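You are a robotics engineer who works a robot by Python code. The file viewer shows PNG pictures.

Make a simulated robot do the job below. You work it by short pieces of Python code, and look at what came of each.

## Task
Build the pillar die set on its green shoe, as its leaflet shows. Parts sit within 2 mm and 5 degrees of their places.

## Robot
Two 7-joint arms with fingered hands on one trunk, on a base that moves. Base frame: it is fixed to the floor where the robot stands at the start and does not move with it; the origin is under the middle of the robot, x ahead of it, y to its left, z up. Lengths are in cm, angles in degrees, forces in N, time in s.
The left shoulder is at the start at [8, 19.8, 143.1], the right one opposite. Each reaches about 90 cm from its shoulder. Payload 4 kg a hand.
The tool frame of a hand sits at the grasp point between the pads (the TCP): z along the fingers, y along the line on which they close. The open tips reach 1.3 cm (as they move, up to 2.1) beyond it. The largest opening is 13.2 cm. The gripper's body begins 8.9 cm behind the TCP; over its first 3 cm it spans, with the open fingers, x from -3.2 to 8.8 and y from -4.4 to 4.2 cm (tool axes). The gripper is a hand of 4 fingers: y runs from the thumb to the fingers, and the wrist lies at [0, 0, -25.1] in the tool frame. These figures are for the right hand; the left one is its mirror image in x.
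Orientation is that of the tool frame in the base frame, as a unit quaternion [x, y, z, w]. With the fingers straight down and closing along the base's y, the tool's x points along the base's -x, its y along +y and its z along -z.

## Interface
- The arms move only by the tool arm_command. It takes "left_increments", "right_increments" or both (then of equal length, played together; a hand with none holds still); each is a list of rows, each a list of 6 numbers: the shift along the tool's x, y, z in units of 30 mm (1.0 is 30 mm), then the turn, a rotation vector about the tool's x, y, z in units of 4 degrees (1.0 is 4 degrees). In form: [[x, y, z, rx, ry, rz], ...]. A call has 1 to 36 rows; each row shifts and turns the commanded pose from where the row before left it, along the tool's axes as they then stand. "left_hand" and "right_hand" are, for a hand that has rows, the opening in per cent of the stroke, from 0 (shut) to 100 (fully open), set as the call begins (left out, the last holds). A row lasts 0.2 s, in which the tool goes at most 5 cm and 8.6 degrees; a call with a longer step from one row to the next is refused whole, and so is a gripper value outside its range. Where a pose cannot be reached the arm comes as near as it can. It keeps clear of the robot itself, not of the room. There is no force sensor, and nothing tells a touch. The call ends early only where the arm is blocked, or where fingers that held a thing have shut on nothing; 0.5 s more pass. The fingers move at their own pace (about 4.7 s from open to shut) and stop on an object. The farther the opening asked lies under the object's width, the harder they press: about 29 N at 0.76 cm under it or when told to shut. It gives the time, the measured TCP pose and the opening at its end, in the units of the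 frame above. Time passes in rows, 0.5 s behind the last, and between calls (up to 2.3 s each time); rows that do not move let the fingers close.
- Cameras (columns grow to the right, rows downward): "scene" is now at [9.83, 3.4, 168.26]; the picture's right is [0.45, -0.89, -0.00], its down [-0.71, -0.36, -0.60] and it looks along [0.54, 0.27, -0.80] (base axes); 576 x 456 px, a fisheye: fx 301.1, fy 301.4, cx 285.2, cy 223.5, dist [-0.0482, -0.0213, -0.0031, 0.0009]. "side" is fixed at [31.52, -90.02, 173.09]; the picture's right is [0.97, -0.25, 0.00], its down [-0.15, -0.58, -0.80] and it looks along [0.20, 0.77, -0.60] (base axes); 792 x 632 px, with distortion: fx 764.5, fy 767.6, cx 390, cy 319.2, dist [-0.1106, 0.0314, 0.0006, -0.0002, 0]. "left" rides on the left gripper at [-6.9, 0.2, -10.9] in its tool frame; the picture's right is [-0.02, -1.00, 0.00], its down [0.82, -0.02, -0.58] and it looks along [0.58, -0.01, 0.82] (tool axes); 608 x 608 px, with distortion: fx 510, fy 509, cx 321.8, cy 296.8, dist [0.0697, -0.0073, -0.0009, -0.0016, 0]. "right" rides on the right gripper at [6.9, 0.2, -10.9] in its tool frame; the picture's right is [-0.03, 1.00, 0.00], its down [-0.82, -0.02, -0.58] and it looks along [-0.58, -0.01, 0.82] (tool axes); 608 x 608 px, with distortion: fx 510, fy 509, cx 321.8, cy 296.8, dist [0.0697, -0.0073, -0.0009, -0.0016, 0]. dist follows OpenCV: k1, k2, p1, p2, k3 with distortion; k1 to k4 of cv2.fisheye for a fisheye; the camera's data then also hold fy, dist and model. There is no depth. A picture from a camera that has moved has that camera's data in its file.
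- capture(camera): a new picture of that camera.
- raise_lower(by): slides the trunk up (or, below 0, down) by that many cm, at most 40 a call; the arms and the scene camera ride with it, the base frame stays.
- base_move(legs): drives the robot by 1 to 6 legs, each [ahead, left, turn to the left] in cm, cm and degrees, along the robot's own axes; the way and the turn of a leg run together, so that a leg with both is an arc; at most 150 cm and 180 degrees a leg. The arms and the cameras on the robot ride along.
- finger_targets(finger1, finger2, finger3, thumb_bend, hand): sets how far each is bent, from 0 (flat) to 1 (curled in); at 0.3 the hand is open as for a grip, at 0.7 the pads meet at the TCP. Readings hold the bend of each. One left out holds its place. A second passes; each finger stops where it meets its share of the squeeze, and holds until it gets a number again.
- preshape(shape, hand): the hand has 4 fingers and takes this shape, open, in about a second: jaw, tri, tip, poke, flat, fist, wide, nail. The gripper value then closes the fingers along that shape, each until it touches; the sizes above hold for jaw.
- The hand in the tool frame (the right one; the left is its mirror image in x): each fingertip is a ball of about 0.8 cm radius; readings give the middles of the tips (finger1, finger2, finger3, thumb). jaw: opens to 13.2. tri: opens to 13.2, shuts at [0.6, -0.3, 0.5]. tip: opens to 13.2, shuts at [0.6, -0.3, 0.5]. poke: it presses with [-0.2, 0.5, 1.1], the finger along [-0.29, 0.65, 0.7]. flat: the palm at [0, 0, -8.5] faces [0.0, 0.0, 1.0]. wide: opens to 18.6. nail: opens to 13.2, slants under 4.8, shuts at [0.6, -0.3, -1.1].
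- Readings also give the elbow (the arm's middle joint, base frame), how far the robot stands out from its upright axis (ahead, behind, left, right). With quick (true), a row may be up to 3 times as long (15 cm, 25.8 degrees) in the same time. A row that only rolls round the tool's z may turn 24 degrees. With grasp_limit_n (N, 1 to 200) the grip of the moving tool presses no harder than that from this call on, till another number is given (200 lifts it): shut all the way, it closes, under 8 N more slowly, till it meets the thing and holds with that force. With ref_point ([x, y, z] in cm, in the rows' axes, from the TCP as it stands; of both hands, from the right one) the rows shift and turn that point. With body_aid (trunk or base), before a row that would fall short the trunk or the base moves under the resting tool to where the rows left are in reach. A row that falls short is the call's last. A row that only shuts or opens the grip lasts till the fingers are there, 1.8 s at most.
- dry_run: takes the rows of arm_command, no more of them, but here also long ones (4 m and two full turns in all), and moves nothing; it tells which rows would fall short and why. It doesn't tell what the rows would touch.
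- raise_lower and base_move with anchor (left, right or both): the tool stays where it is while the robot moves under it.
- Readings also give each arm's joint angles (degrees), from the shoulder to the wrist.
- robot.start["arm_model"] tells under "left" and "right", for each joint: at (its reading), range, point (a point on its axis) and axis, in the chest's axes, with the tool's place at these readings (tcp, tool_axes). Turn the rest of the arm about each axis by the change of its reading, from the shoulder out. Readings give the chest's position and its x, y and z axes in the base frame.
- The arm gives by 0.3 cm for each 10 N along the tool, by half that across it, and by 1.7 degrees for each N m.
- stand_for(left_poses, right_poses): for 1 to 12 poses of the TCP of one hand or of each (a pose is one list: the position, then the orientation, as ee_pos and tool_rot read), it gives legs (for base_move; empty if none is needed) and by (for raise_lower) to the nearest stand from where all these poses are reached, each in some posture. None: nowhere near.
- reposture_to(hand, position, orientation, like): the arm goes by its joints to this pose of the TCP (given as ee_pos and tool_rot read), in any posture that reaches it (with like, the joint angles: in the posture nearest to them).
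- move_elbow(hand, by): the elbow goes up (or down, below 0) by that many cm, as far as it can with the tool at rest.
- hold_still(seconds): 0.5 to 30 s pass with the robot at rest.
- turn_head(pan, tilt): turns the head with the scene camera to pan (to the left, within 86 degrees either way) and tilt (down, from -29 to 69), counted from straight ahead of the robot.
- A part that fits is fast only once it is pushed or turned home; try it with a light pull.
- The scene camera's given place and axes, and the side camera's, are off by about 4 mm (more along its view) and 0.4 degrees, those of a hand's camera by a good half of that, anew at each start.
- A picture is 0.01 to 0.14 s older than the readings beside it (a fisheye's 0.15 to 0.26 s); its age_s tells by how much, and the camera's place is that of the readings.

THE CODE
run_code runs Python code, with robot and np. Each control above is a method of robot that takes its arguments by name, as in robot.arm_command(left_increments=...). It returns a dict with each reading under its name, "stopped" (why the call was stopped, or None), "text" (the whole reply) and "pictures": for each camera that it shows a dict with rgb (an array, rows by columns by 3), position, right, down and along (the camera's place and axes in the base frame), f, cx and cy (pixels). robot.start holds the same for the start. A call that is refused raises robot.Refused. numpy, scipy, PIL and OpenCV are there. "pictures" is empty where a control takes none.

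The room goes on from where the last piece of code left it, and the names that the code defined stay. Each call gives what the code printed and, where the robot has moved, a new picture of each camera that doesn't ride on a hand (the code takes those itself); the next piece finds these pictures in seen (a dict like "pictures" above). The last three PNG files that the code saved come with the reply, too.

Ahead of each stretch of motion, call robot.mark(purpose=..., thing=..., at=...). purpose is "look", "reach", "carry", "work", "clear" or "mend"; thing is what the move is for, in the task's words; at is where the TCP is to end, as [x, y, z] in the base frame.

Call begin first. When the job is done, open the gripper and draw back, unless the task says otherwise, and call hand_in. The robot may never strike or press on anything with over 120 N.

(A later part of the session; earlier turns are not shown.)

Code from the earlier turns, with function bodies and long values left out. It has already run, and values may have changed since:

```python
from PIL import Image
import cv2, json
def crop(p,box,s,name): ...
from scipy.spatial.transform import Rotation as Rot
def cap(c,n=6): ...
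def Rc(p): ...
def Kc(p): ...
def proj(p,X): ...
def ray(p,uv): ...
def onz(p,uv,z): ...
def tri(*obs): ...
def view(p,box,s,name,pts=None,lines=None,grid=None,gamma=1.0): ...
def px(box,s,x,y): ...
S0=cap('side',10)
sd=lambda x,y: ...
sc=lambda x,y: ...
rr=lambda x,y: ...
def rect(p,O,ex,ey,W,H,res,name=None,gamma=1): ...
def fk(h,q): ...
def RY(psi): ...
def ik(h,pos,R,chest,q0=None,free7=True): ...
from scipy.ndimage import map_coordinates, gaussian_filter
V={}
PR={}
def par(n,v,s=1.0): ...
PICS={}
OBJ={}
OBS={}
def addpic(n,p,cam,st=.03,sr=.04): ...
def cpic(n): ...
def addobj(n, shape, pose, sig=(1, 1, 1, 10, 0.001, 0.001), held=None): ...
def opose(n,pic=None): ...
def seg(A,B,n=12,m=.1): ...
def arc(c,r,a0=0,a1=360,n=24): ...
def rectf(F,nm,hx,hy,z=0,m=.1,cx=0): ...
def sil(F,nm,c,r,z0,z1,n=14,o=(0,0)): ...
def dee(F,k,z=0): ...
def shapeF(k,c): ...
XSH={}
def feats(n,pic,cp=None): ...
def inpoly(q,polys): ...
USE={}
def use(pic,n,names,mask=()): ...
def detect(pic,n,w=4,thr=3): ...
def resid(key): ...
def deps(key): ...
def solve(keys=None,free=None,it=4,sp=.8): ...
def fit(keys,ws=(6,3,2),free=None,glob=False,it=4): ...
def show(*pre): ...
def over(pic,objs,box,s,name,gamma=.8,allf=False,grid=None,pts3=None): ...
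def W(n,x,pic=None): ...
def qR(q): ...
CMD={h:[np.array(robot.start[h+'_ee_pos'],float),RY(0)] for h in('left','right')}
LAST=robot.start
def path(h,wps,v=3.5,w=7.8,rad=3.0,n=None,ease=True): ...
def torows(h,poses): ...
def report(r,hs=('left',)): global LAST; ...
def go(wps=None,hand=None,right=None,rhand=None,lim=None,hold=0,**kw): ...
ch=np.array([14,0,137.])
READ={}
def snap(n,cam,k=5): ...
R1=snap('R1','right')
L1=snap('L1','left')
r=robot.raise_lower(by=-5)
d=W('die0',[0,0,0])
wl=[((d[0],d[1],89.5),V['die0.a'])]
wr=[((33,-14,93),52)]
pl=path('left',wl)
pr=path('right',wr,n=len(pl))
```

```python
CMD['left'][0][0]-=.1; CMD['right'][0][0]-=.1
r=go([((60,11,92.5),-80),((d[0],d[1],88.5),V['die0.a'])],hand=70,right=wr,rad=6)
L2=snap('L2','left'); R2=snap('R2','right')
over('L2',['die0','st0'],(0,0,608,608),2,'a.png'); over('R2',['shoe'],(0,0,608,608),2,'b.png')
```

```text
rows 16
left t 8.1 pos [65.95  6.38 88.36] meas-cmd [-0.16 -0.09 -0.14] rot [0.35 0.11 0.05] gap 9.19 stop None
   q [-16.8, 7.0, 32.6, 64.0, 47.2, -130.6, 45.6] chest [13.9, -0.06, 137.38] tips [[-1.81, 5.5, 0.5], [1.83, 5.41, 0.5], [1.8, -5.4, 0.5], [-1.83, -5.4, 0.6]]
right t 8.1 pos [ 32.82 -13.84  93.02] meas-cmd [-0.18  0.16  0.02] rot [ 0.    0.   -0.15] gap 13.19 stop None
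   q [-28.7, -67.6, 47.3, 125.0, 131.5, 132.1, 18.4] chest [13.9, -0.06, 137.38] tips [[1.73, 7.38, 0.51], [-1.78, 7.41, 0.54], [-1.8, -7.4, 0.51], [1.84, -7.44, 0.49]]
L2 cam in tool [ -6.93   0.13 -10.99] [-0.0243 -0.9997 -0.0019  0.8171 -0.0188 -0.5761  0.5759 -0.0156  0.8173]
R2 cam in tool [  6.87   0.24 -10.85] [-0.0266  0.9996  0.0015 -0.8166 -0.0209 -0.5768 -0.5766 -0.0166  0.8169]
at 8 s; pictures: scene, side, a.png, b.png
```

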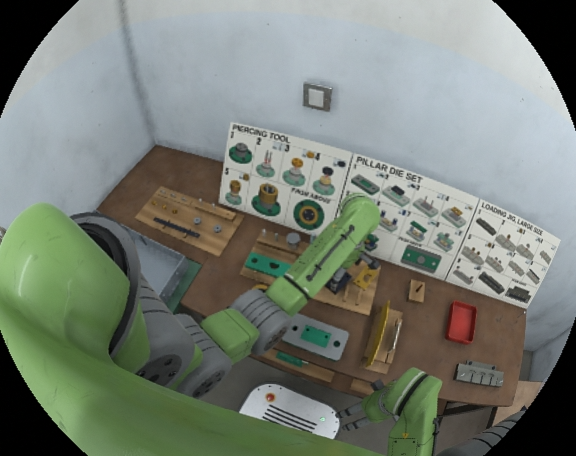

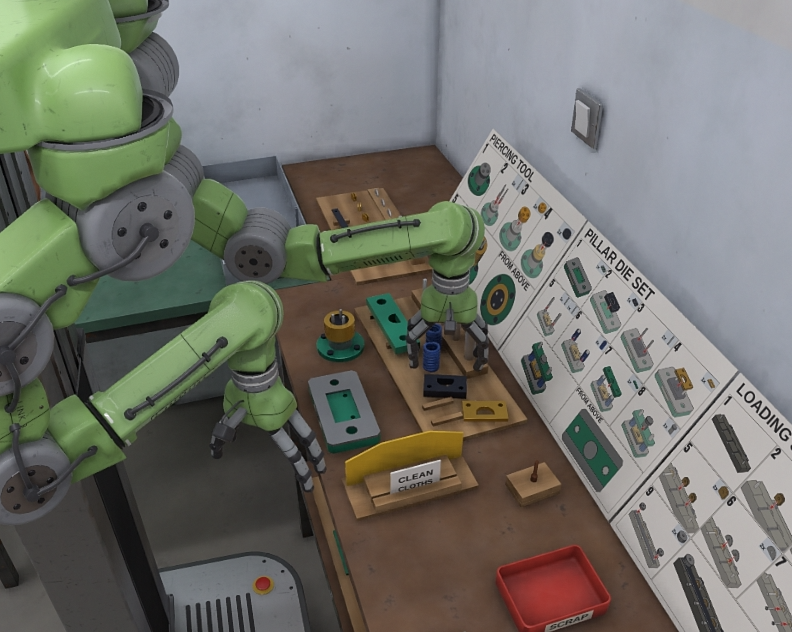

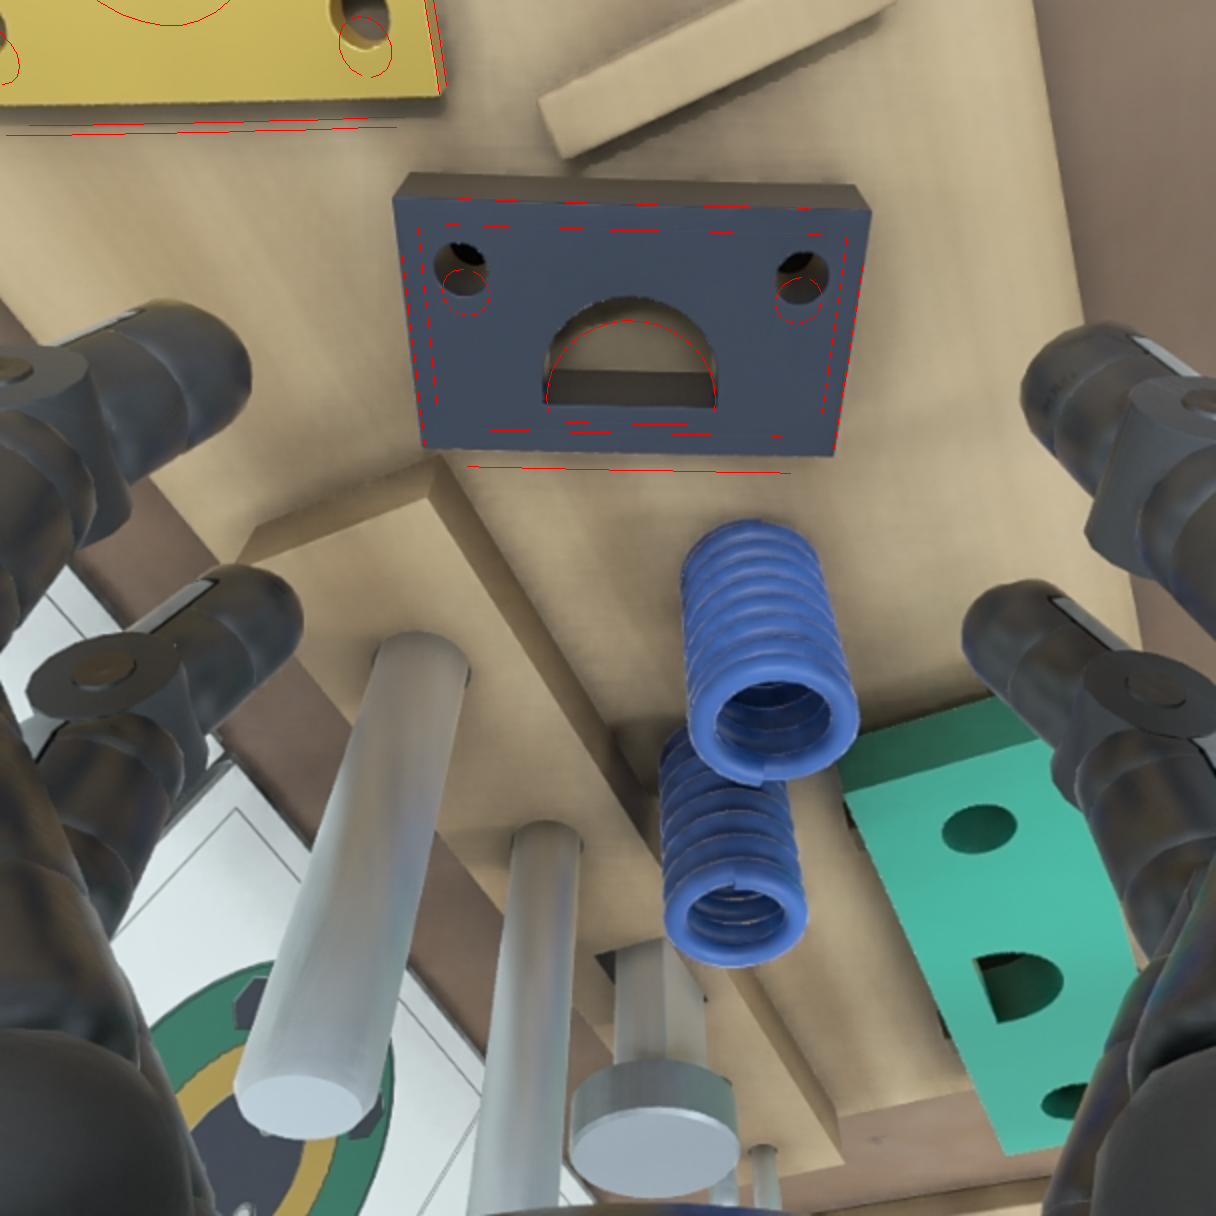

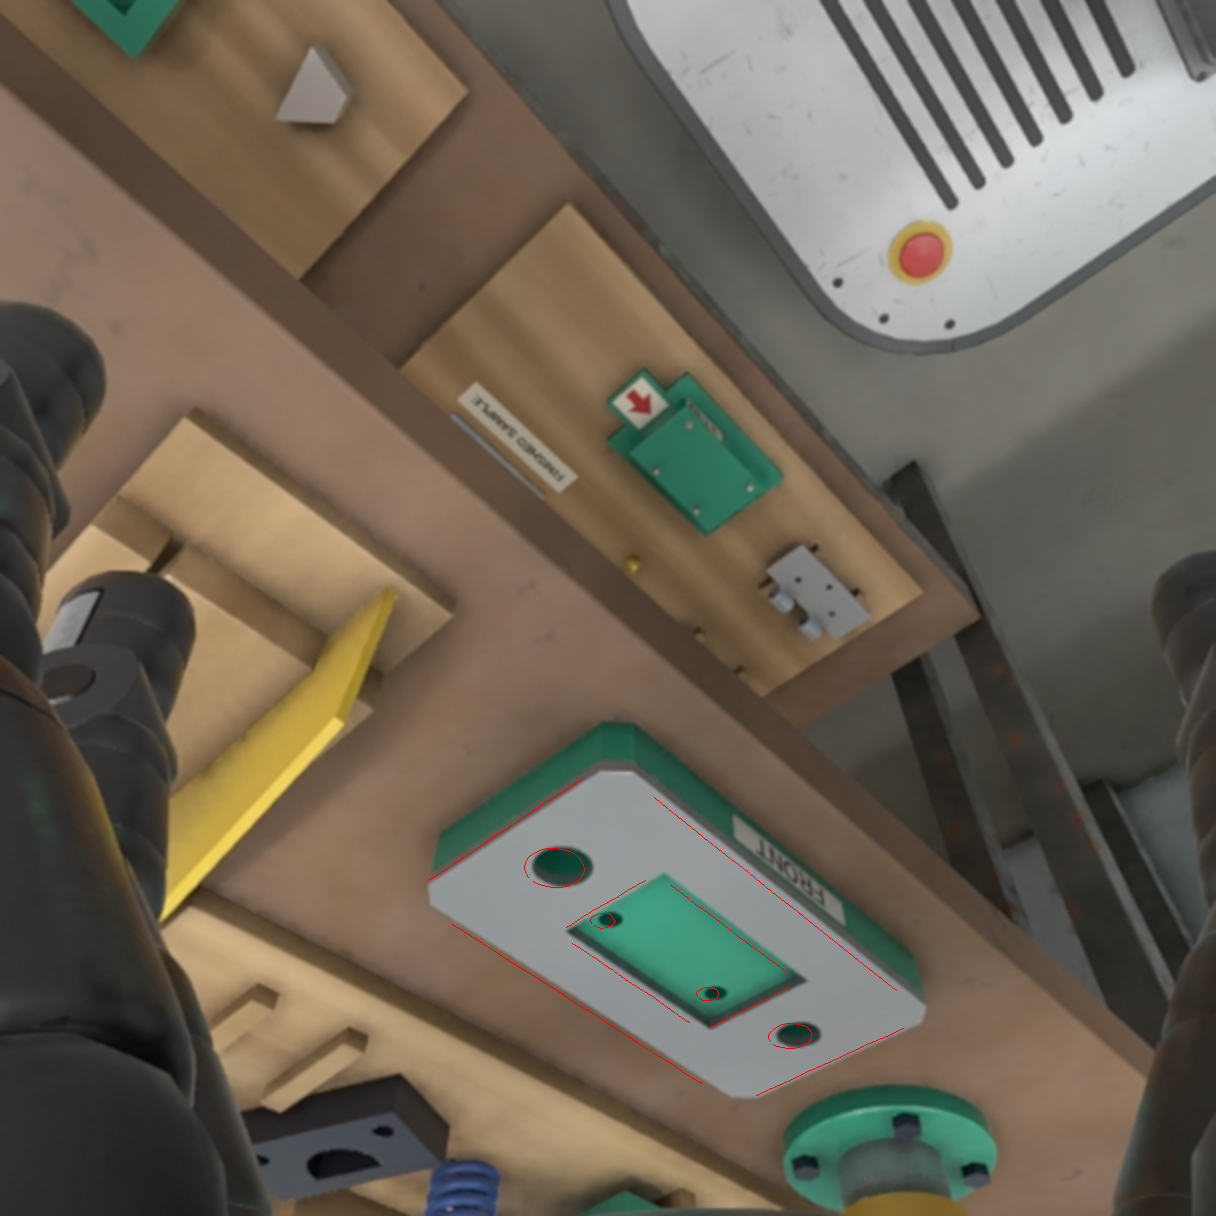

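```python
LIB2=r'''
def camtool(cam='left'):
    ns=[n for n in READ if PICS[n]['cam']==cam]
    T=[qR(READ[n][cam+'_tool_rot']).T@(PICS[n]['position']-READ[n][cam+'_ee_pos']) for n in ns]
    M=sum(PICS[n]['R']@qR(READ[n][cam+'_tool_rot']) for n in ns); u,s,vt=np.linalg.svd(M)
    CT[cam]=(np.mean(T+[np.array([-6.9 if cam=='left' else 6.9,.2,-10.9])]*4,0),u@vt)
CT={}
def toolpose(n):
    p=PICS[n]; t,M=CT[p['cam']]; R=p['R'].T@M; return p['position']-R@t,R
_opose=opose
def opose(n,pic=None):
    if OBJ[n]['shape'].startswith('FT'): return toolpose(OBJ[n]['pic'])
    return _opose(n,pic)
def tipF(k,c):
    F={}
    for i in range(4):
        o=np.array([V[f'{k}.{a}{i}'] for a in 'xyz']); d=o-c; L=np.linalg.norm(d); d/=L; r=V['left.tr']
        ax=TIPAX[k][i]; e1=ax-d*(ax@d); e1/=np.linalg.norm(e1); e2=np.cross(d,e1); a=np.radians(np.linspace(-75,75,14))
        F[f't{i}']=o-d*r*r/L+r*np.sqrt(1-r*r/L/L)*(np.cos(a)[:,None]*e1+np.sin(a)[:,None]*e2)
    return F
TIPAX={}
def addtips(pic,which='t0 t1 t2 t3'):
    k='FT'+pic; XSH[k]=tipF; T=READ[pic][PICS[pic]['cam']+'_fingertips']; TIPAX[k]=[np.array([0,0,1.])]*4
    for i in range(4):
        for j,a in enumerate('xyz'): par(f'{k}.{a}{i}',T[i][j],.05)
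    OBJ['tips'+pic]=dict(shape=k,held=None,pic=pic); use(pic,'tips'+pic,which)
def coarse(pic,n,rng=20):
    p=PICS[pic]; Fq=feats(n,pic); Q=[];N=[]
    for k in USE[(pic,n)][0]:
        q=Fq[k]; tg=np.gradient(q,axis=0); nr=np.c_[-tg[:,1],tg[:,0]]; nr/=np.linalg.norm(nr,axis=1)[:,None]+1e-9; Q.append(q);N.append(nr)
    Q=np.vstack(Q);N=np.vstack(N); gy,gx=np.gradient(gaussian_filter(p['sm'],(1.2,1.2,0)),axis=(0,1)); best=(-1,0,0); H,Wd=gx.shape[:2]
    for du in range(-rng,rng+1):
        for dv in range(-rng,rng+1):
            u=np.clip(np.round(Q[:,0]+du).astype(int),0,Wd-1); v=np.clip(np.round(Q[:,1]+dv).astype(int),0,H-1)
            s=np.minimum(np.linalg.norm(gx[v,u]*N[:,:1]+gy[v,u]*N[:,1:],axis=1),10).sum()
            if s>best[0]: best=(s,du,dv)
    sh=np.array(best[1:]); o={}
    for k in USE[(pic,n)][0]:
        q=Fq[k]; tg=np.gradient(q,axis=0); nr=np.c_[-tg[:,1],tg[:,0]]; nr/=np.linalg.norm(nr,axis=1)[:,None]+1e-9; o[k]=(np.arange(len(q))[::4],(q+sh)[::4],nr[::4])
    OBS[(pic,n)]=o; print('shift',pic,n,sh)
'''
exec(LIB2); par('left.tr',.85,.1); camtool('left'); camtool('right')
addtips('L2')
use('L2','die0','oF oL oR oB bB dL dR Da Df'); use('L2','st0','oB oL dL'); use('R2','shoe','oB oF oL oR pB pF pL pR hL hR dL dR'); use('R2','die0','oL oR bB bR dL dR Da Df'.replace('oL ',''),[[(0,500),(135,500),(135,608),(0,608)]])
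for k in [('L2','die0'),('R2','shoe'),('L2','tipsL2')]: coarse(*k)
solve(it=6)
fit([k for k in USE if k[0] in('L2','R2')],ws=(5,3,2),glob=True,it=2)
show('shoe','die0','st0','SH','DI','dw','pil','left','right','R0','R1','R2','L2')
over('L2',['die0','st0','tipsL2'],(0,0,608,608),2,'a.png')
print(toolpose('L2')[0]-CMD['left'][0])
```

```text
shift L2 die0 [  0 -11]
shift R2 shoe [ 3 -1]
shift L2 tipsL2 [-2  0]
('L2', 'tipsL2') 55 med 0.36 out 5
('L2', 'die0') 129 med 0.22 out 2
('L2', 'st0') 26 med 0.20 out 4
('R2', 'shoe') 184 med 0.12 out 1
('R2', 'die0') 78 med 0.20 out 2
shoe x=47.076(0.04) y=5.527(0.05) z=81.860(0.08) a=2.279(0.10) i=0.000(0.00) j=0.000(0.00)
die0 x=65.945(0.03) y=6.133(0.05) z=82.291(0.08) a=-108.705(0.13) i=0.000(0.00) j=0.000(0.00)
st0 x=70.863(0.04) y=-1.305(0.04) z=81.452(0.08) a=75.042(0.16) i=0.000(0.00) j=0.000(0.00)
SH hx=4.547(0.01) hy=8.585(0.02) px=2.250(0.01) py=3.860(0.01) rL=0.805(0.01) rR=0.964(0.01) rd=0.402(0.01) d=0.489(0.01)
DI hx=2.208(0.01) hy=3.820(0.01) h=1.570(0.02) rd=0.425(0.00) Dr=1.549(0.01) Dx=-0.825(0.02) Df=-1.250(0.01)
dw x=1.110(0.01) y=2.830(0.01)
pil y=6.263(0.01)
left c0=0.056(0.07) c1=0.012(0.06) c2=0.036(0.08) c3=0.083(0.19) c4=-0.030(0.21) c5=-0.007(0.13) f=0.001(0.00) tr=0.804(0.01)
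right c0=-0.207(0.07) c1=-0.061(0.07) c2=0.039(0.10) c3=0.012(0.08) c4=-0.050(0.08) c5=0.057(0.08) f=0.001(0.00)
R0 p0=0.022(0.03) p1=0.023(0.02) p2=0.006(0.03) p3=0.021(0.03) p4=-0.015(0.03) p5=-0.009(0.03)
R1 p0=-0.014(0.03) p1=-0.011(0.03) p2=-0.009(0.03) p3=-0.016(0.03) p4=-0.004(0.03) p5=0.023(0.03)
R2 p0=-0.011(0.03) p1=-0.014(0.03) p2=0.003(0.03) p3=-0.005(0.04) p4=0.018(0.04) p5=-0.012(0.04)
L2 p0=0.001(0.03) p1=0.000(0.03) p2=0.001(0.03) p3=0.002(0.04) p4=-0.001(0.04) p5=-0.000(0.04)
[-0.23 -0.11 -0.09]
at 8 s; pictures: a.png
```

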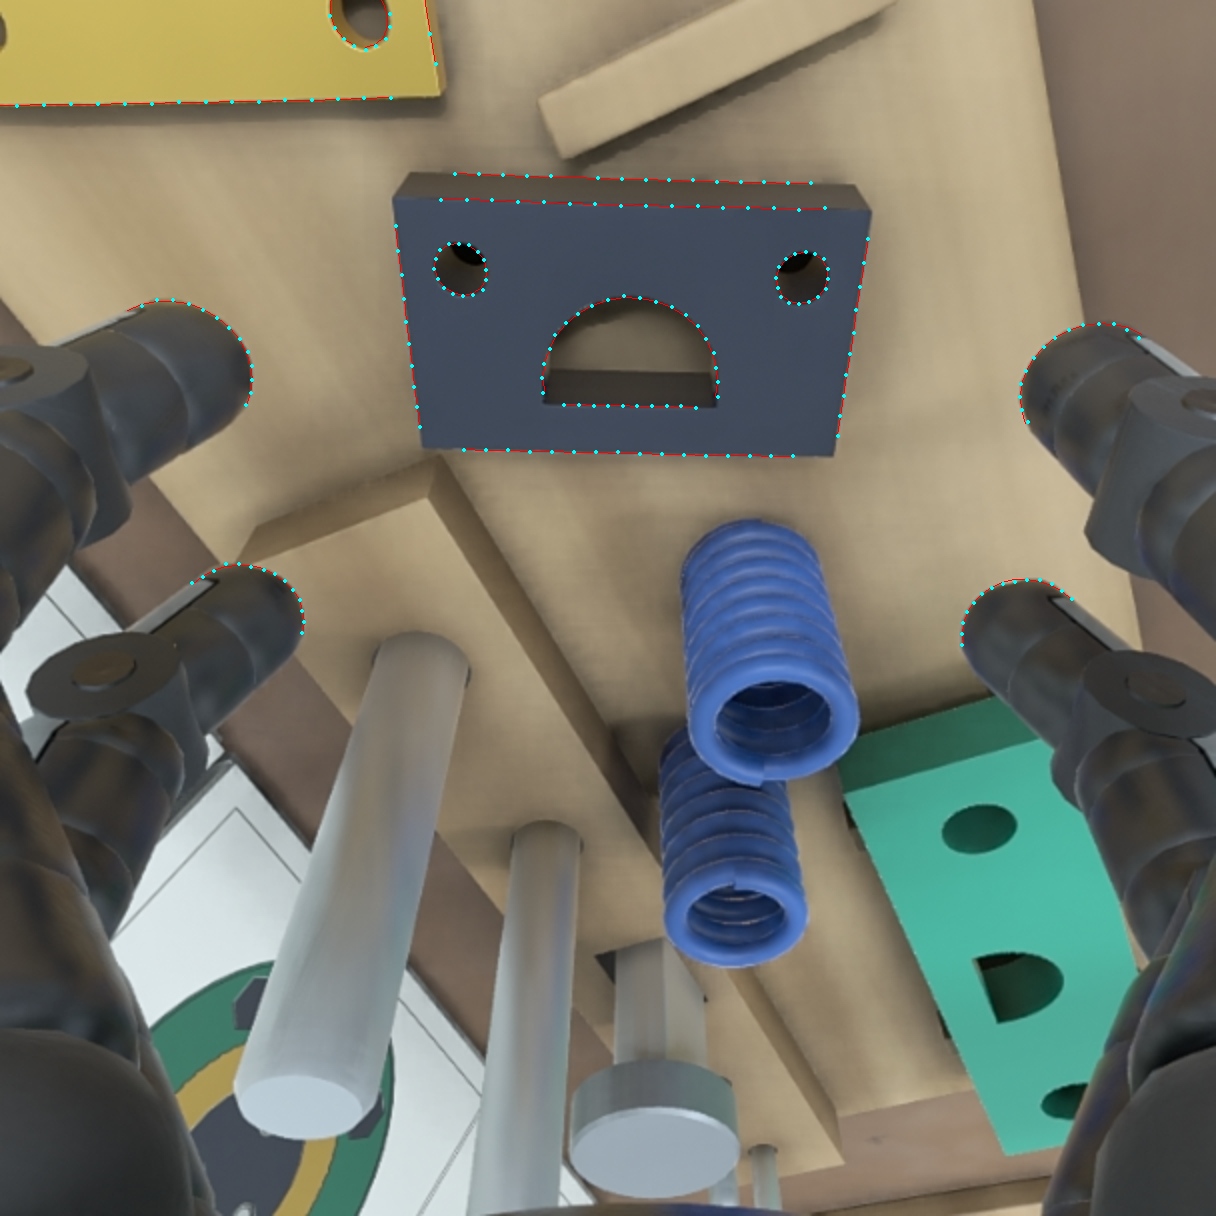

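```python
def rebase(n):
    t,R=toolpose(n); print('rebase',t-CMD['left'][0],np.degrees(Rot.from_matrix(R@CMD['left'][1].T).as_rotvec())); CMD['left']=[t,R]
rebase('L2')
d=W('die0',[0,0,0])
r=go([((d[0],d[1],d[2]+.05),V['die0.a'])],v=2.0)
L3=snap('L3','left'); print(toolpose('L3')[0]-CMD['left'][0])
addtips('L3'); use('L3','die0','oF oL oR oB bB dL dR Da Df')
over('L3',['die0','tipsL3'],(0,0,608,608),2,'a.png')
```

```text
rebase [-0.23 -0.11 -0.09] [0.25 0.13 0.07]
rows 4
left t 9.3 pos [66.03  6.41 82.36] meas-cmd [0.08 0.28 0.02] rot [-0.16  0.03  0.15] gap 9.13 stop None
   q [-16.8, 10.4, 23.7, 60.2, 38.6, -115.6, 36.6] chest [13.91, -0.05, 137.39] tips [[-1.81, 5.5, 0.5], [1.83, 5.41, 0.5], [1.8, -5.4, 0.5], [-1.83, -5.4, 0.6]]
L3 cam in tool [ -6.97   0.22 -10.9 ] [-0.0225 -0.9997 -0.001   0.8162 -0.0178 -0.5776  0.5774 -0.0138  0.8164]
[ 0.11  0.2  -0.  ]
at 9 s; pictures: scene, side, a.png
```

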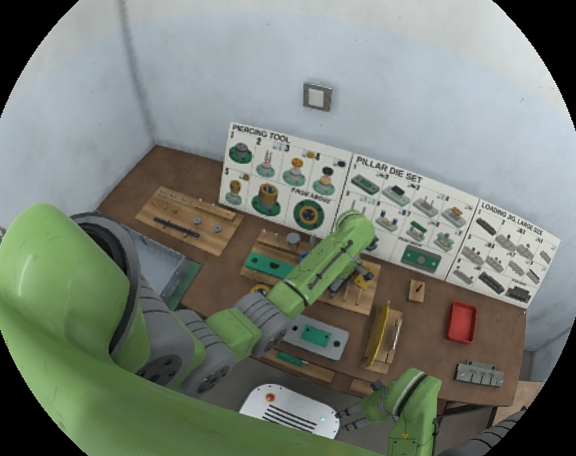

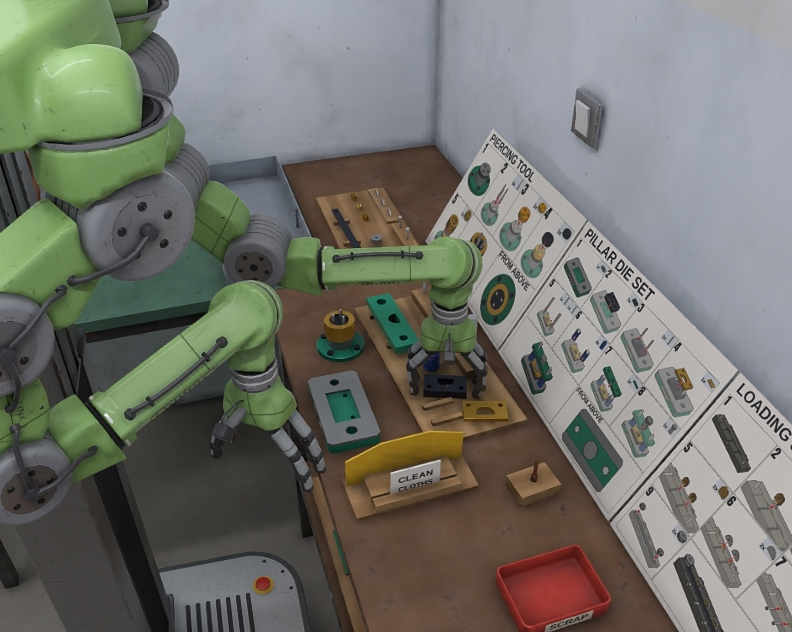

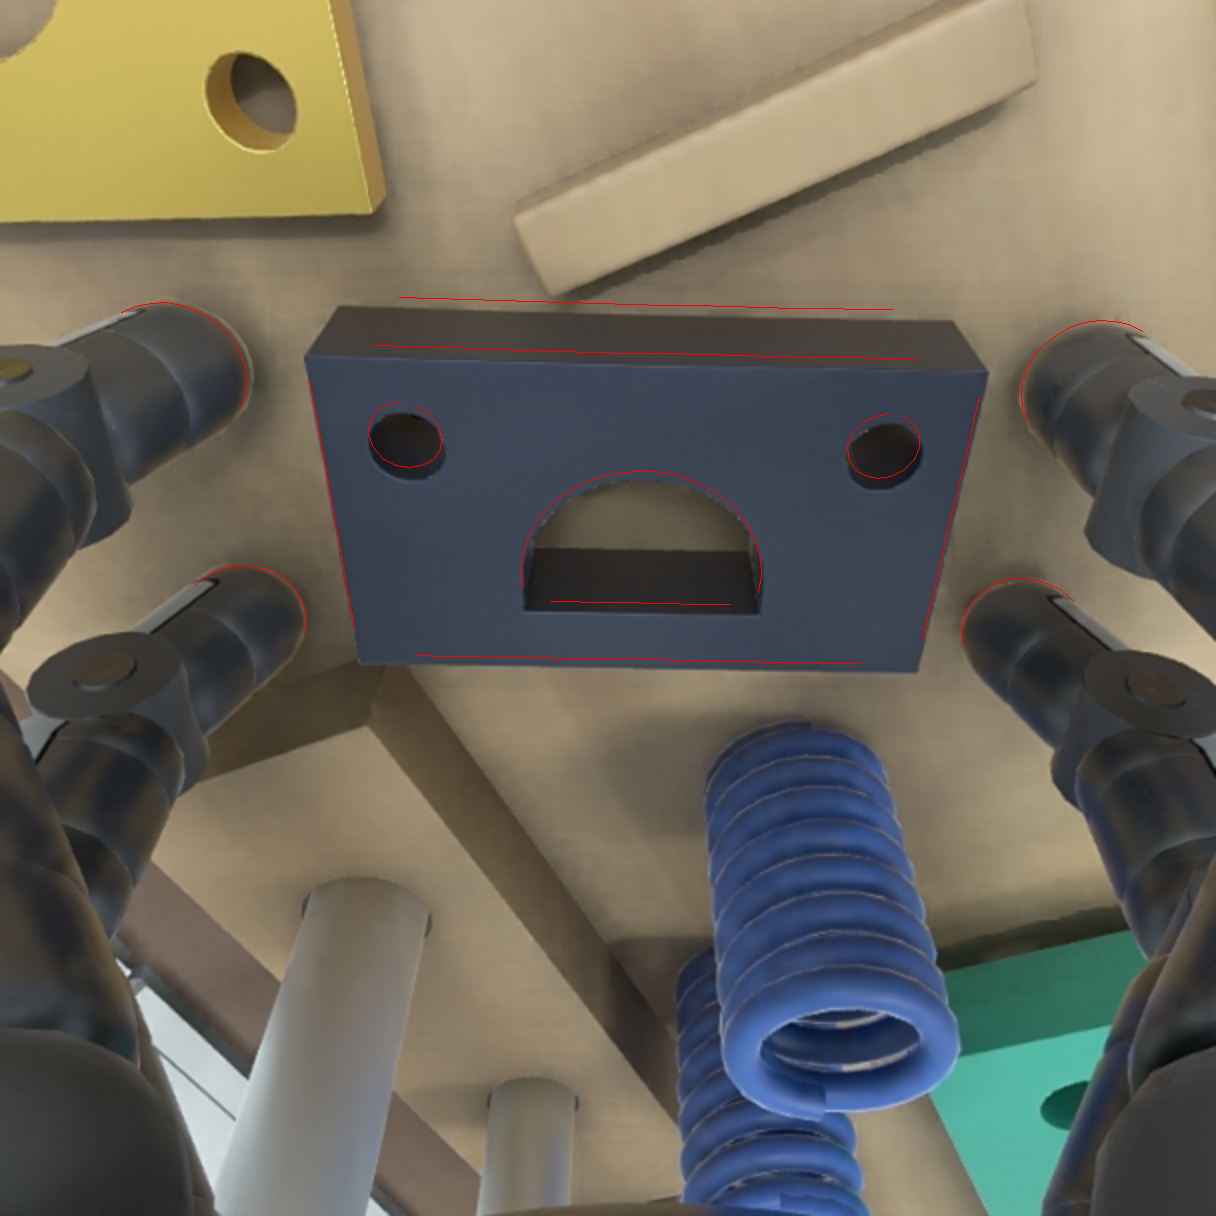

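```python
def toolpose(n):
    p=PICS[n]; t,M=CT[p['cam']]; d=np.array([V[f'{n}.p{i}'] for i in range(6)])
    Rr=cv2.Rodrigues(np.radians(d[3:]))[0]@p['R']; R=Rr.T@M; return p['position']+d[:3]@p['R']-R@t,R
addpic.__defaults__=(.09,.1)
for v in PR:
    a,b=v.split('.')
    if a in PICS and PICS[a]['cam']!='side': PR[v]=(0,.09 if int(b[1])<3 else .1)
coarse('L3','die0'); solve(it=3)
fit([k for k in USE if k[0] in('L3',)],ws=(4,2),glob=True,it=2)
show('shoe','die0','left','right','R0','R1','R2','L2','L3')
def dev(n):
    t,R=toolpose(n); c=PICS[n]['cmd']; print(n,'true-cmd',t-c[0],np.degrees(Rot.from_matrix(R@c[1].T).as_rotvec()))
def intool(o,n):
    t,R=toolpose(n); to,Ro=opose(o,n); return R.T@(to-t),R.T@Ro
dev('L2');dev('L3'); print(intool('die0','L3'))
```

```text
shift L3 die0 [1 5]
('L3', 'tipsL3') 56 med 0.40 out 5
('L3', 'die0') 130 med 0.18 out 4
shoe x=47.118(0.07) y=5.534(0.08) z=81.941(0.10) a=2.338(0.13) i=0.000(0.00) j=0.000(0.00)
die0 x=65.938(0.07) y=6.163(0.07) z=82.372(0.09) a=-108.615(0.14) i=0.000(0.00) j=0.000(0.00)
left c0=0.016(0.05) c1=0.006(0.04) c2=0.023(0.06) c3=0.093(0.16) c4=-0.147(0.17) c5=0.050(0.12) f=0.001(0.00) tr=0.793(0.01)
right c0=-0.192(0.11) c1=0.018(0.10) c2=0.104(0.14) c3=0.027(0.10) c4=-0.072(0.11) c5=0.109(0.12) f=0.001(0.00)
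R0 p0=0.047(0.07) p1=0.026(0.06) p2=0.025(0.07) p3=0.023(0.07) p4=-0.005(0.08) p5=0.006(0.07)
R1 p0=-0.012(0.07) p1=-0.020(0.07) p2=-0.027(0.06) p3=-0.039(0.08) p4=-0.042(0.08) p5=0.036(0.07)
R2 p0=-0.060(0.07) p1=-0.003(0.07) p2=0.016(0.07) p3=0.020(0.08) p4=0.035(0.08) p5=-0.025(0.07)
L2 p0=0.023(0.06) p1=0.051(0.06) p2=0.008(0.06) p3=0.034(0.09) p4=-0.001(0.09) p5=-0.015(0.08)
L3 p0=0.011(0.06) p1=-0.054(0.06) p2=0.007(0.06) p3=-0.006(0.09) p4=-0.019(0.09) p5=-0.032(0.08)
L2 true-cmd [-0.24 -0.06 -0.06] [0.29 0.13 0.05]
L3 true-cmd [ 0.08  0.16 -0.04] [-0.17  0.01  0.05]
(array([-0.15, -0.04, -0.07]), array([[-1.,  0., -0.],
       [ 0.,  1.,  0.],
       [ 0.,  0., -1.]]))
at 9 s; pictures: none, as the robot has not moved
```

```python
def rel(dx=0,dy=0,dz=0): return (CMD['left'][0]+np.array([dx,dy,dz]),CMD['left'][1])
r=go([rel(-.04,-.12,0)],hand=0,lim=16,hold=3)
L4=snap('L4','left'); 
addobj('dieH','DI',[V['die0.'+k] for k in 'xyza'],sig=(.3,.3,.3,2,2,2),held='L4')
use('L4','dieH','oF oL oR oB bB dL dR Da Df'); coarse('L4','dieH'); solve([('L4','dieH')],['dieH']); fit([('L4','dieH')],(3,2),['dieH']); show('dieH'); print(intool('dieH','L4'))
over('L4',['dieH'],(0,0,608,608),2,'a.png')
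```

```text
rows 4
left t 10.6 pos [65.98  6.17 82.34] meas-cmd [ 0.07  0.16 -0.  ] rot [-0.19 -0.13  0.15] gap 7.28 stop None
   q [-17.0, 10.2, 23.8, 60.4, 38.5, -115.5, 36.8] chest [13.86, -0.06, 137.38] tips [[-1.84, 4.53, 0.54], [1.72, 4.5, 0.5], [1.82, -4.46, 0.55], [-1.77, -4.52, 0.41]]
L4 cam in tool [ -6.9    0.13 -10.85] [-0.0242 -0.9997 -0.0014  0.8161 -0.019  -0.5776  0.5774 -0.0151  0.8163]
shift L4 dieH [-1  0]
('L4', 'dieH') 129 med 0.17 out 1
dieH x=65.961(0.00) y=6.178(0.01) z=82.338(0.01) a=-108.568(0.13) i=-0.014(0.16) j=-0.150(0.24)
(array([-0.  ,  0.03, -0.07]), array([[-1., -0., -0.],
       [-0.,  1.,  0.],
       [ 0.,  0., -1.]]))
at 11 s; pictures: scene, side, a.png
```

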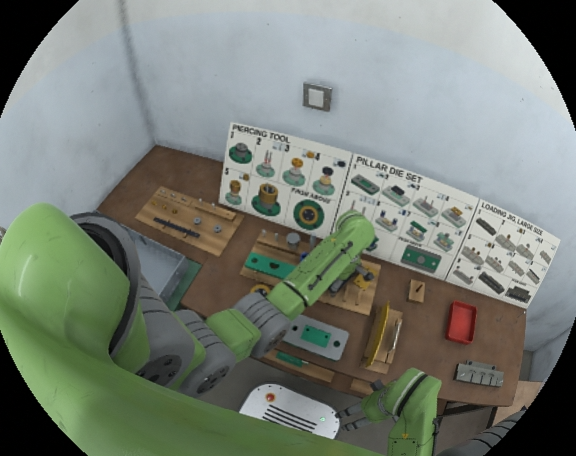

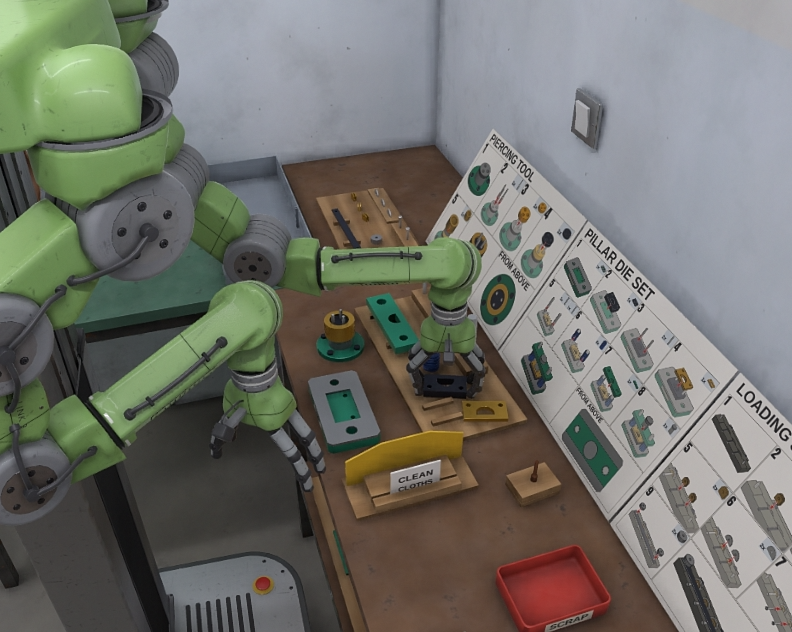

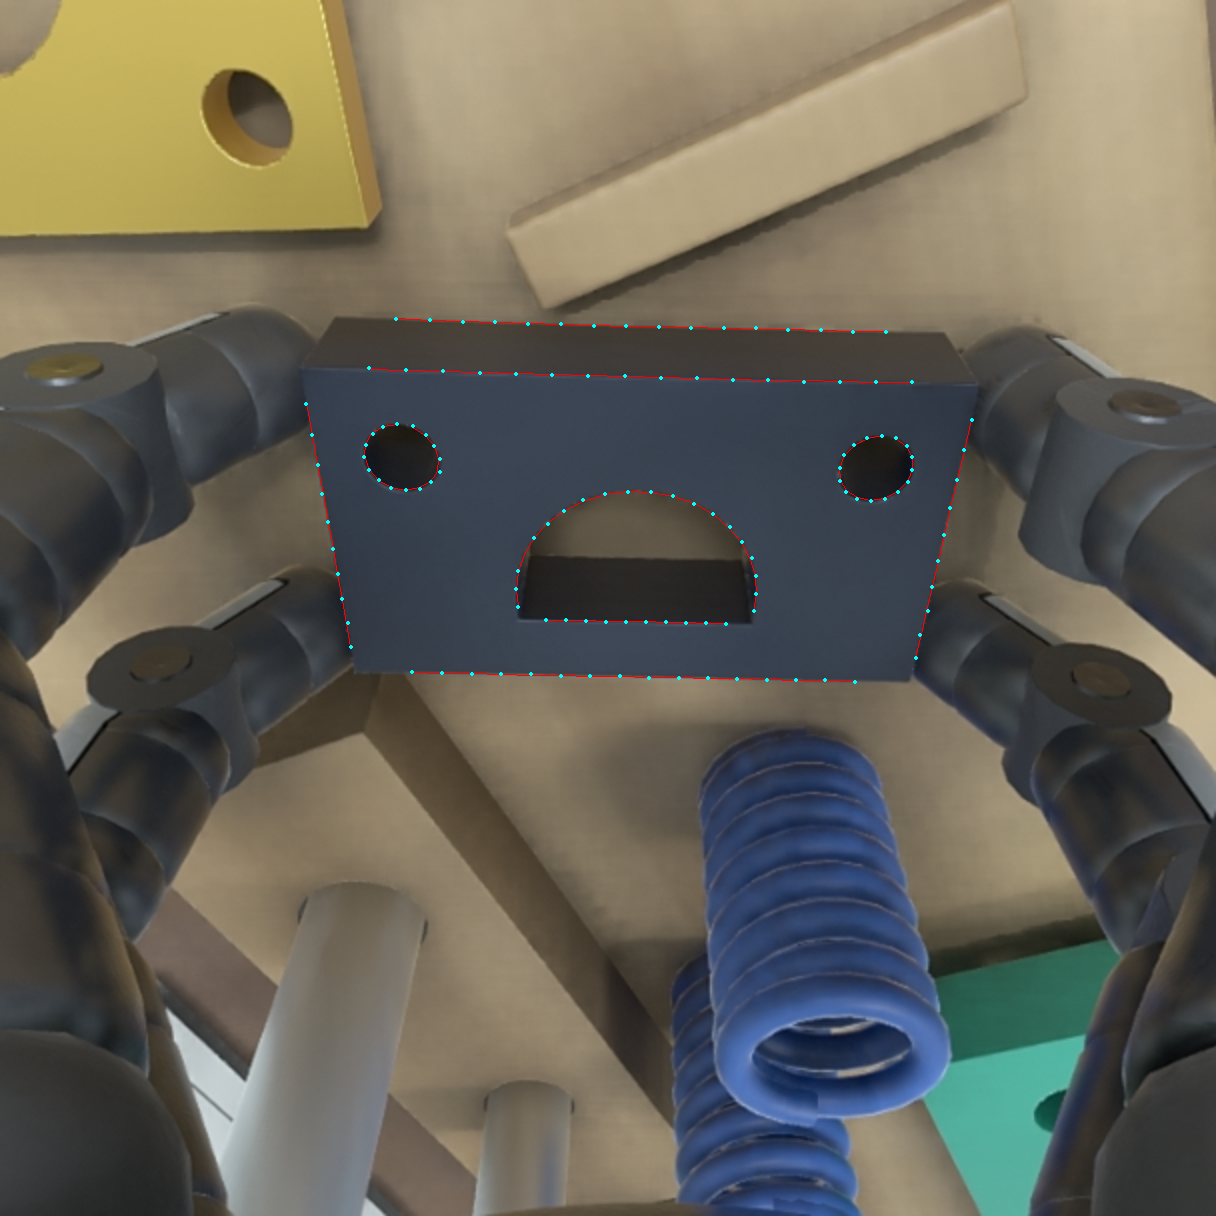

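```python
s=W('shoe',[0,0,0]); SA=V['shoe.a']
robot.mark(purpose='carry',thing='die block',at=[round(s[0],1),round(s[1],1),83.1])
def dry(w,**kw): 
    t=robot.dry_run(left_increments=torows('left',path('left',w,**kw)))['text']; print(t); return t.startswith('every row')
w=[rel(0,0,5),((s[0],s[1],86.5),SA),((s[0],s[1],84.6),SA)]
if dry(w,v=3):
    r=go(w,v=3)
    L5=snap('L5','left'); R5=snap('R5','right')
    over('L5',['dieH','shoe'],(0,0,608,608),2,'a.png'); over('R5',['shoe'],(180,330,500,608),3,'b.png')
```

```text
every row is in reach
left fingertips at the last pose, as now bent (base frame): [[48.9, 10.2, 84.1], [45.3, 10.1, 84.1], [45.6, 1.1, 84.1], [49.2, 1.2, 84.1]]
rows 19
left t 12.1 pos [63.33  5.98 87.33] meas-cmd [16.21  0.45  2.73] rot [  0.01  -0.39 -94.93] gap 2.38 stop stopped in row 5 (left hand): the held thing left the tool; the commanded pose is now the measured one
   q [-18.2, -0.2, 37.0, 66.0, 46.2, -128.4, 61.6] chest [13.89, -0.05, 137.38] tips [[-1.82, 1.68, 0.48], [1.78, 1.73, 0.48], [1.8, -1.72, 0.56], [-1.75, -2.1, 0.54]]
time_s: 12.1
left_ee_pos: [63.33, 5.98, 87.33]
left_tool_rot: [0.723, 0.691, 0.0, 0.003]
left_finger_gap: 2.38
left_shape: jaw
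left_bend: [0.65, 0.65, 0.65, 0.61]
left_fingertips: [[-1.82, 1.68, 0.48], [1.78, 1.73, 0.48], [1.8, -1.72, 0.56], [-1.75, -2.1, 0.54]]
left_joint angles: [-18.2, -0.2, 37.0, 66.0, 46.2, -128.4, 61.6]
left_elbow: [33.99, 15.61, 109.12]
right_ee_pos: [32.81, -13.83, 93.01]
right_tool_rot: [-0.437, 0.899, 0.0, 0.0]
right_finger_gap: 13.19
right_shape: jaw
right_bend: [0.3, 0.3, 0.3, 0.3]
right_fingertips: [[1.73, 7.38, 0.51], [-1.78, 7.41, 0.54], [-1.8, -7.4, 0.51], [1.84, -7.44, 0.49]]
right_joint angles: [-28.6, -67.6, 47.3, 124.9, 131.6, 132.1, 18.4]
right_elbow: [5.98, -28.56, 113.68]
left joints allow a turn about the tool's z of: [240.0, -120.0]
trunk travel left (down, up): [-78.3, 5.7]
robot x, y, heading: [14.11, 0.13, -0.1]
stands out: [55.3, 27.5, 28.3, 35.2]
chest position: [13.89, -0.05, 137.38]
chest axes: [[1.0, -0.0013, -0.001], [0.0013, 1.0, 0.0005], [0.001, -0.0005, 1.0]]
head pan, tilt: [26.6, 53.0]
stopped in row 5 (left hand): the held thing left the tool; the commanded pose is now the measured one
L5 cam in tool [ -6.91  -0.01 -10.84] [-0.0223 -0.9998 -0.0007  0.8168 -0.0178 -0.5766  0.5765 -0.0134  0.817 ]
R5 cam in tool [  6.87   0.22 -10.85] [-0.0262  0.9997  0.001  -0.8166 -0.0208 -0.5768 -0.5766 -0.0159  0.8169]
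at 12 s; pictures: scene, side, a.png, b.png
```

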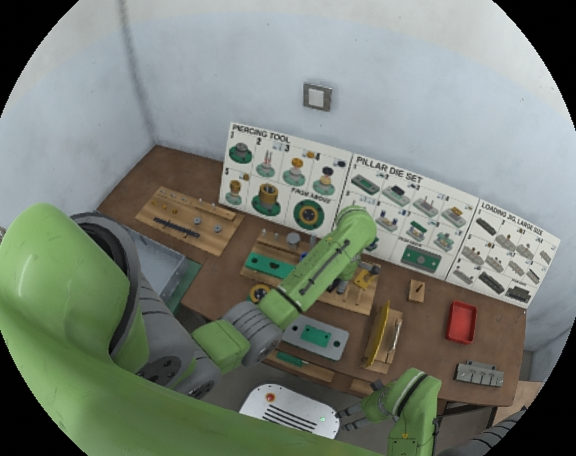

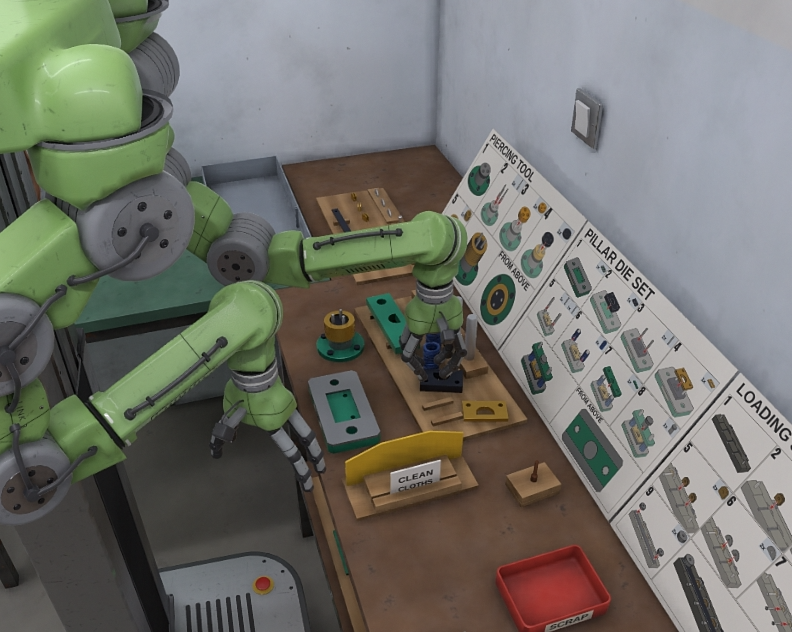

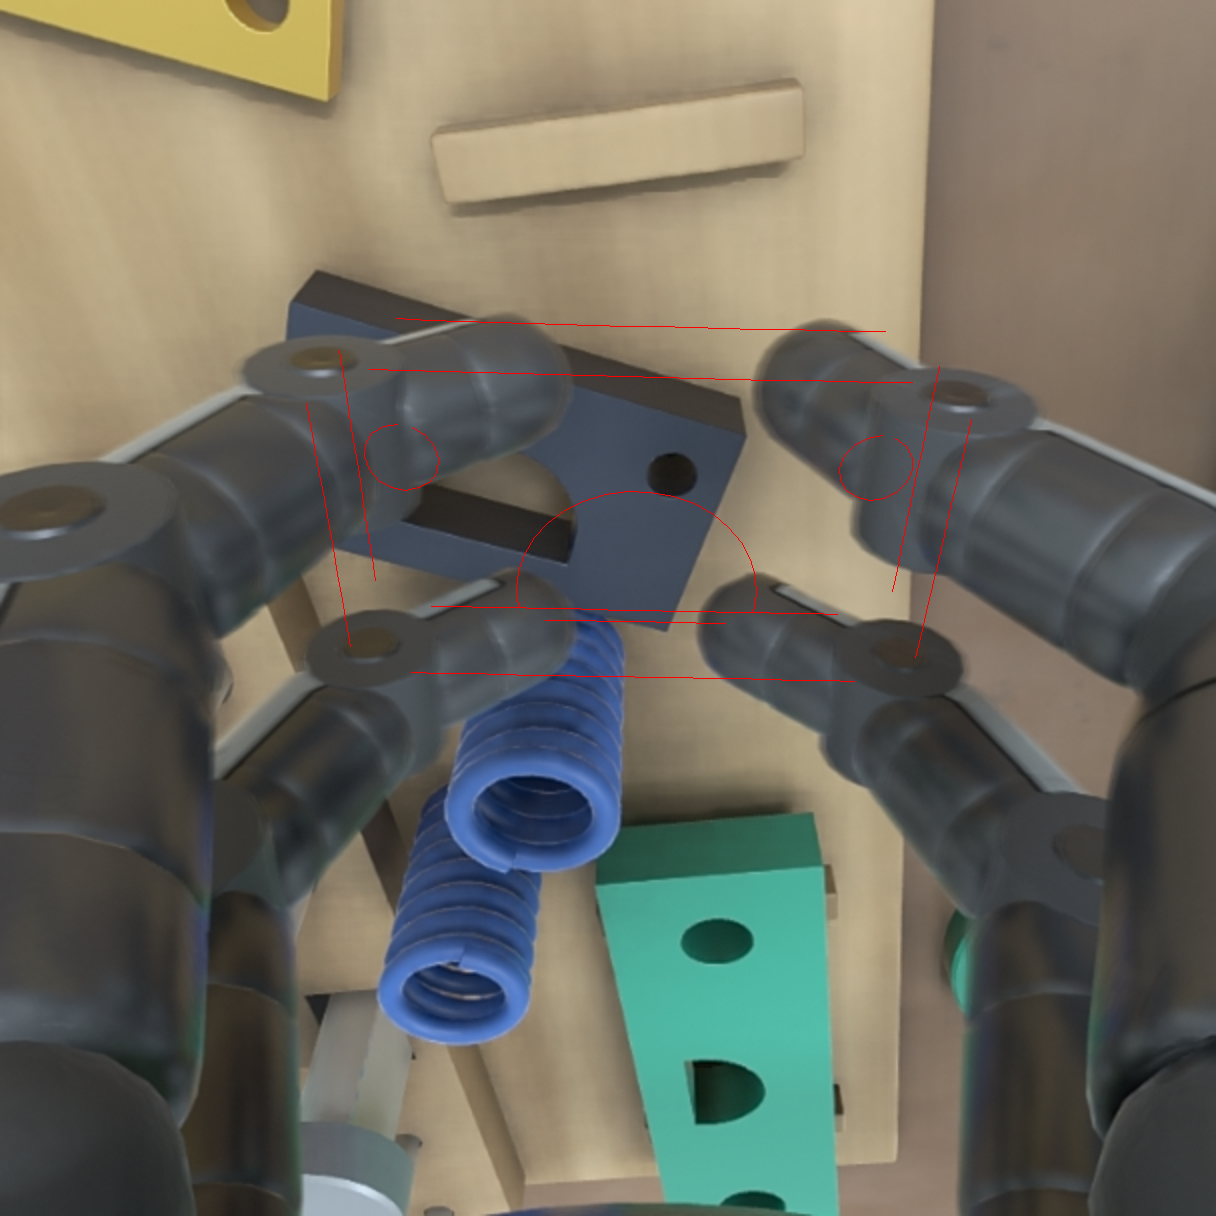

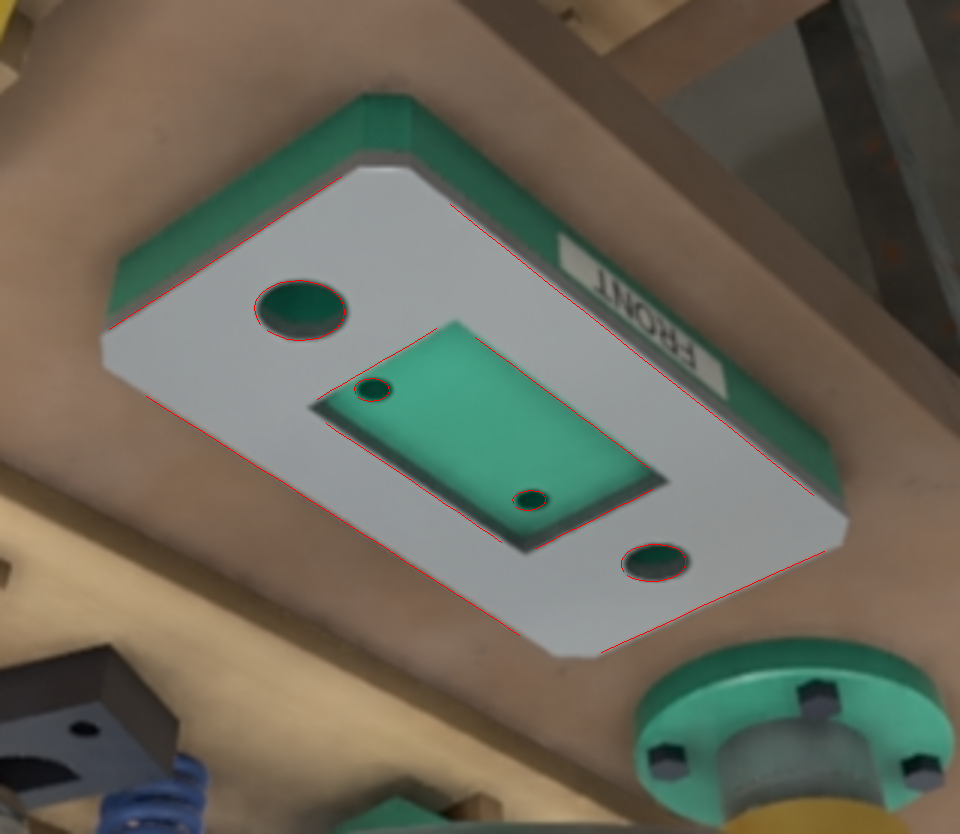

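```python
CMD['left']=[np.array(r['left_ee_pos']),qR(r['left_tool_rot'])]
L6=snap('L6','left'); S6=snap('S6','side')
addobj('die1','DI',[65.7,7.5,V['die0.z'],-108],sig=(1,1,.02,10,1e-3,1e-3))
use('L6','die1','oR bB oB dR',[[(0,0),(290,0),(290,608),(0,608)]]); coarse('L6','die1'); solve([('L6','die1')],['die1']); fit([('L6','die1')],(8,4,2),['die1']); show('die1')
over('L6',['die1','st0'],(0,0,608,608),2,'a.png',allf=True)
view(S6,(400,300,500,430),6,'b.png'); view(S0,(400,300,500,430),6,'c.png')
Image.fromarray(np.hstack([np.array(Image.open('b.png')),np.array(Image.open('c.png'))])).save('b.png')
view(L4,(80,120,560,360),2.6,'c.png',gamma=.6)
```

```text
L6 cam in tool [ -6.92  -0.02 -10.84] [-0.021  -0.9998 -0.001   0.8168 -0.0166 -0.5767  0.5765 -0.0129  0.817 ]
shift L6 die1 [0 9]
('L6', 'die1') 28 med 0.16 out 0
die1 x=65.689(0.01) y=7.822(0.04) z=82.373(0.02) a=-108.805(0.70) i=0.000(0.00) j=0.000(0.00)
at 13 s; pictures: a.png, b.png, c.png
```

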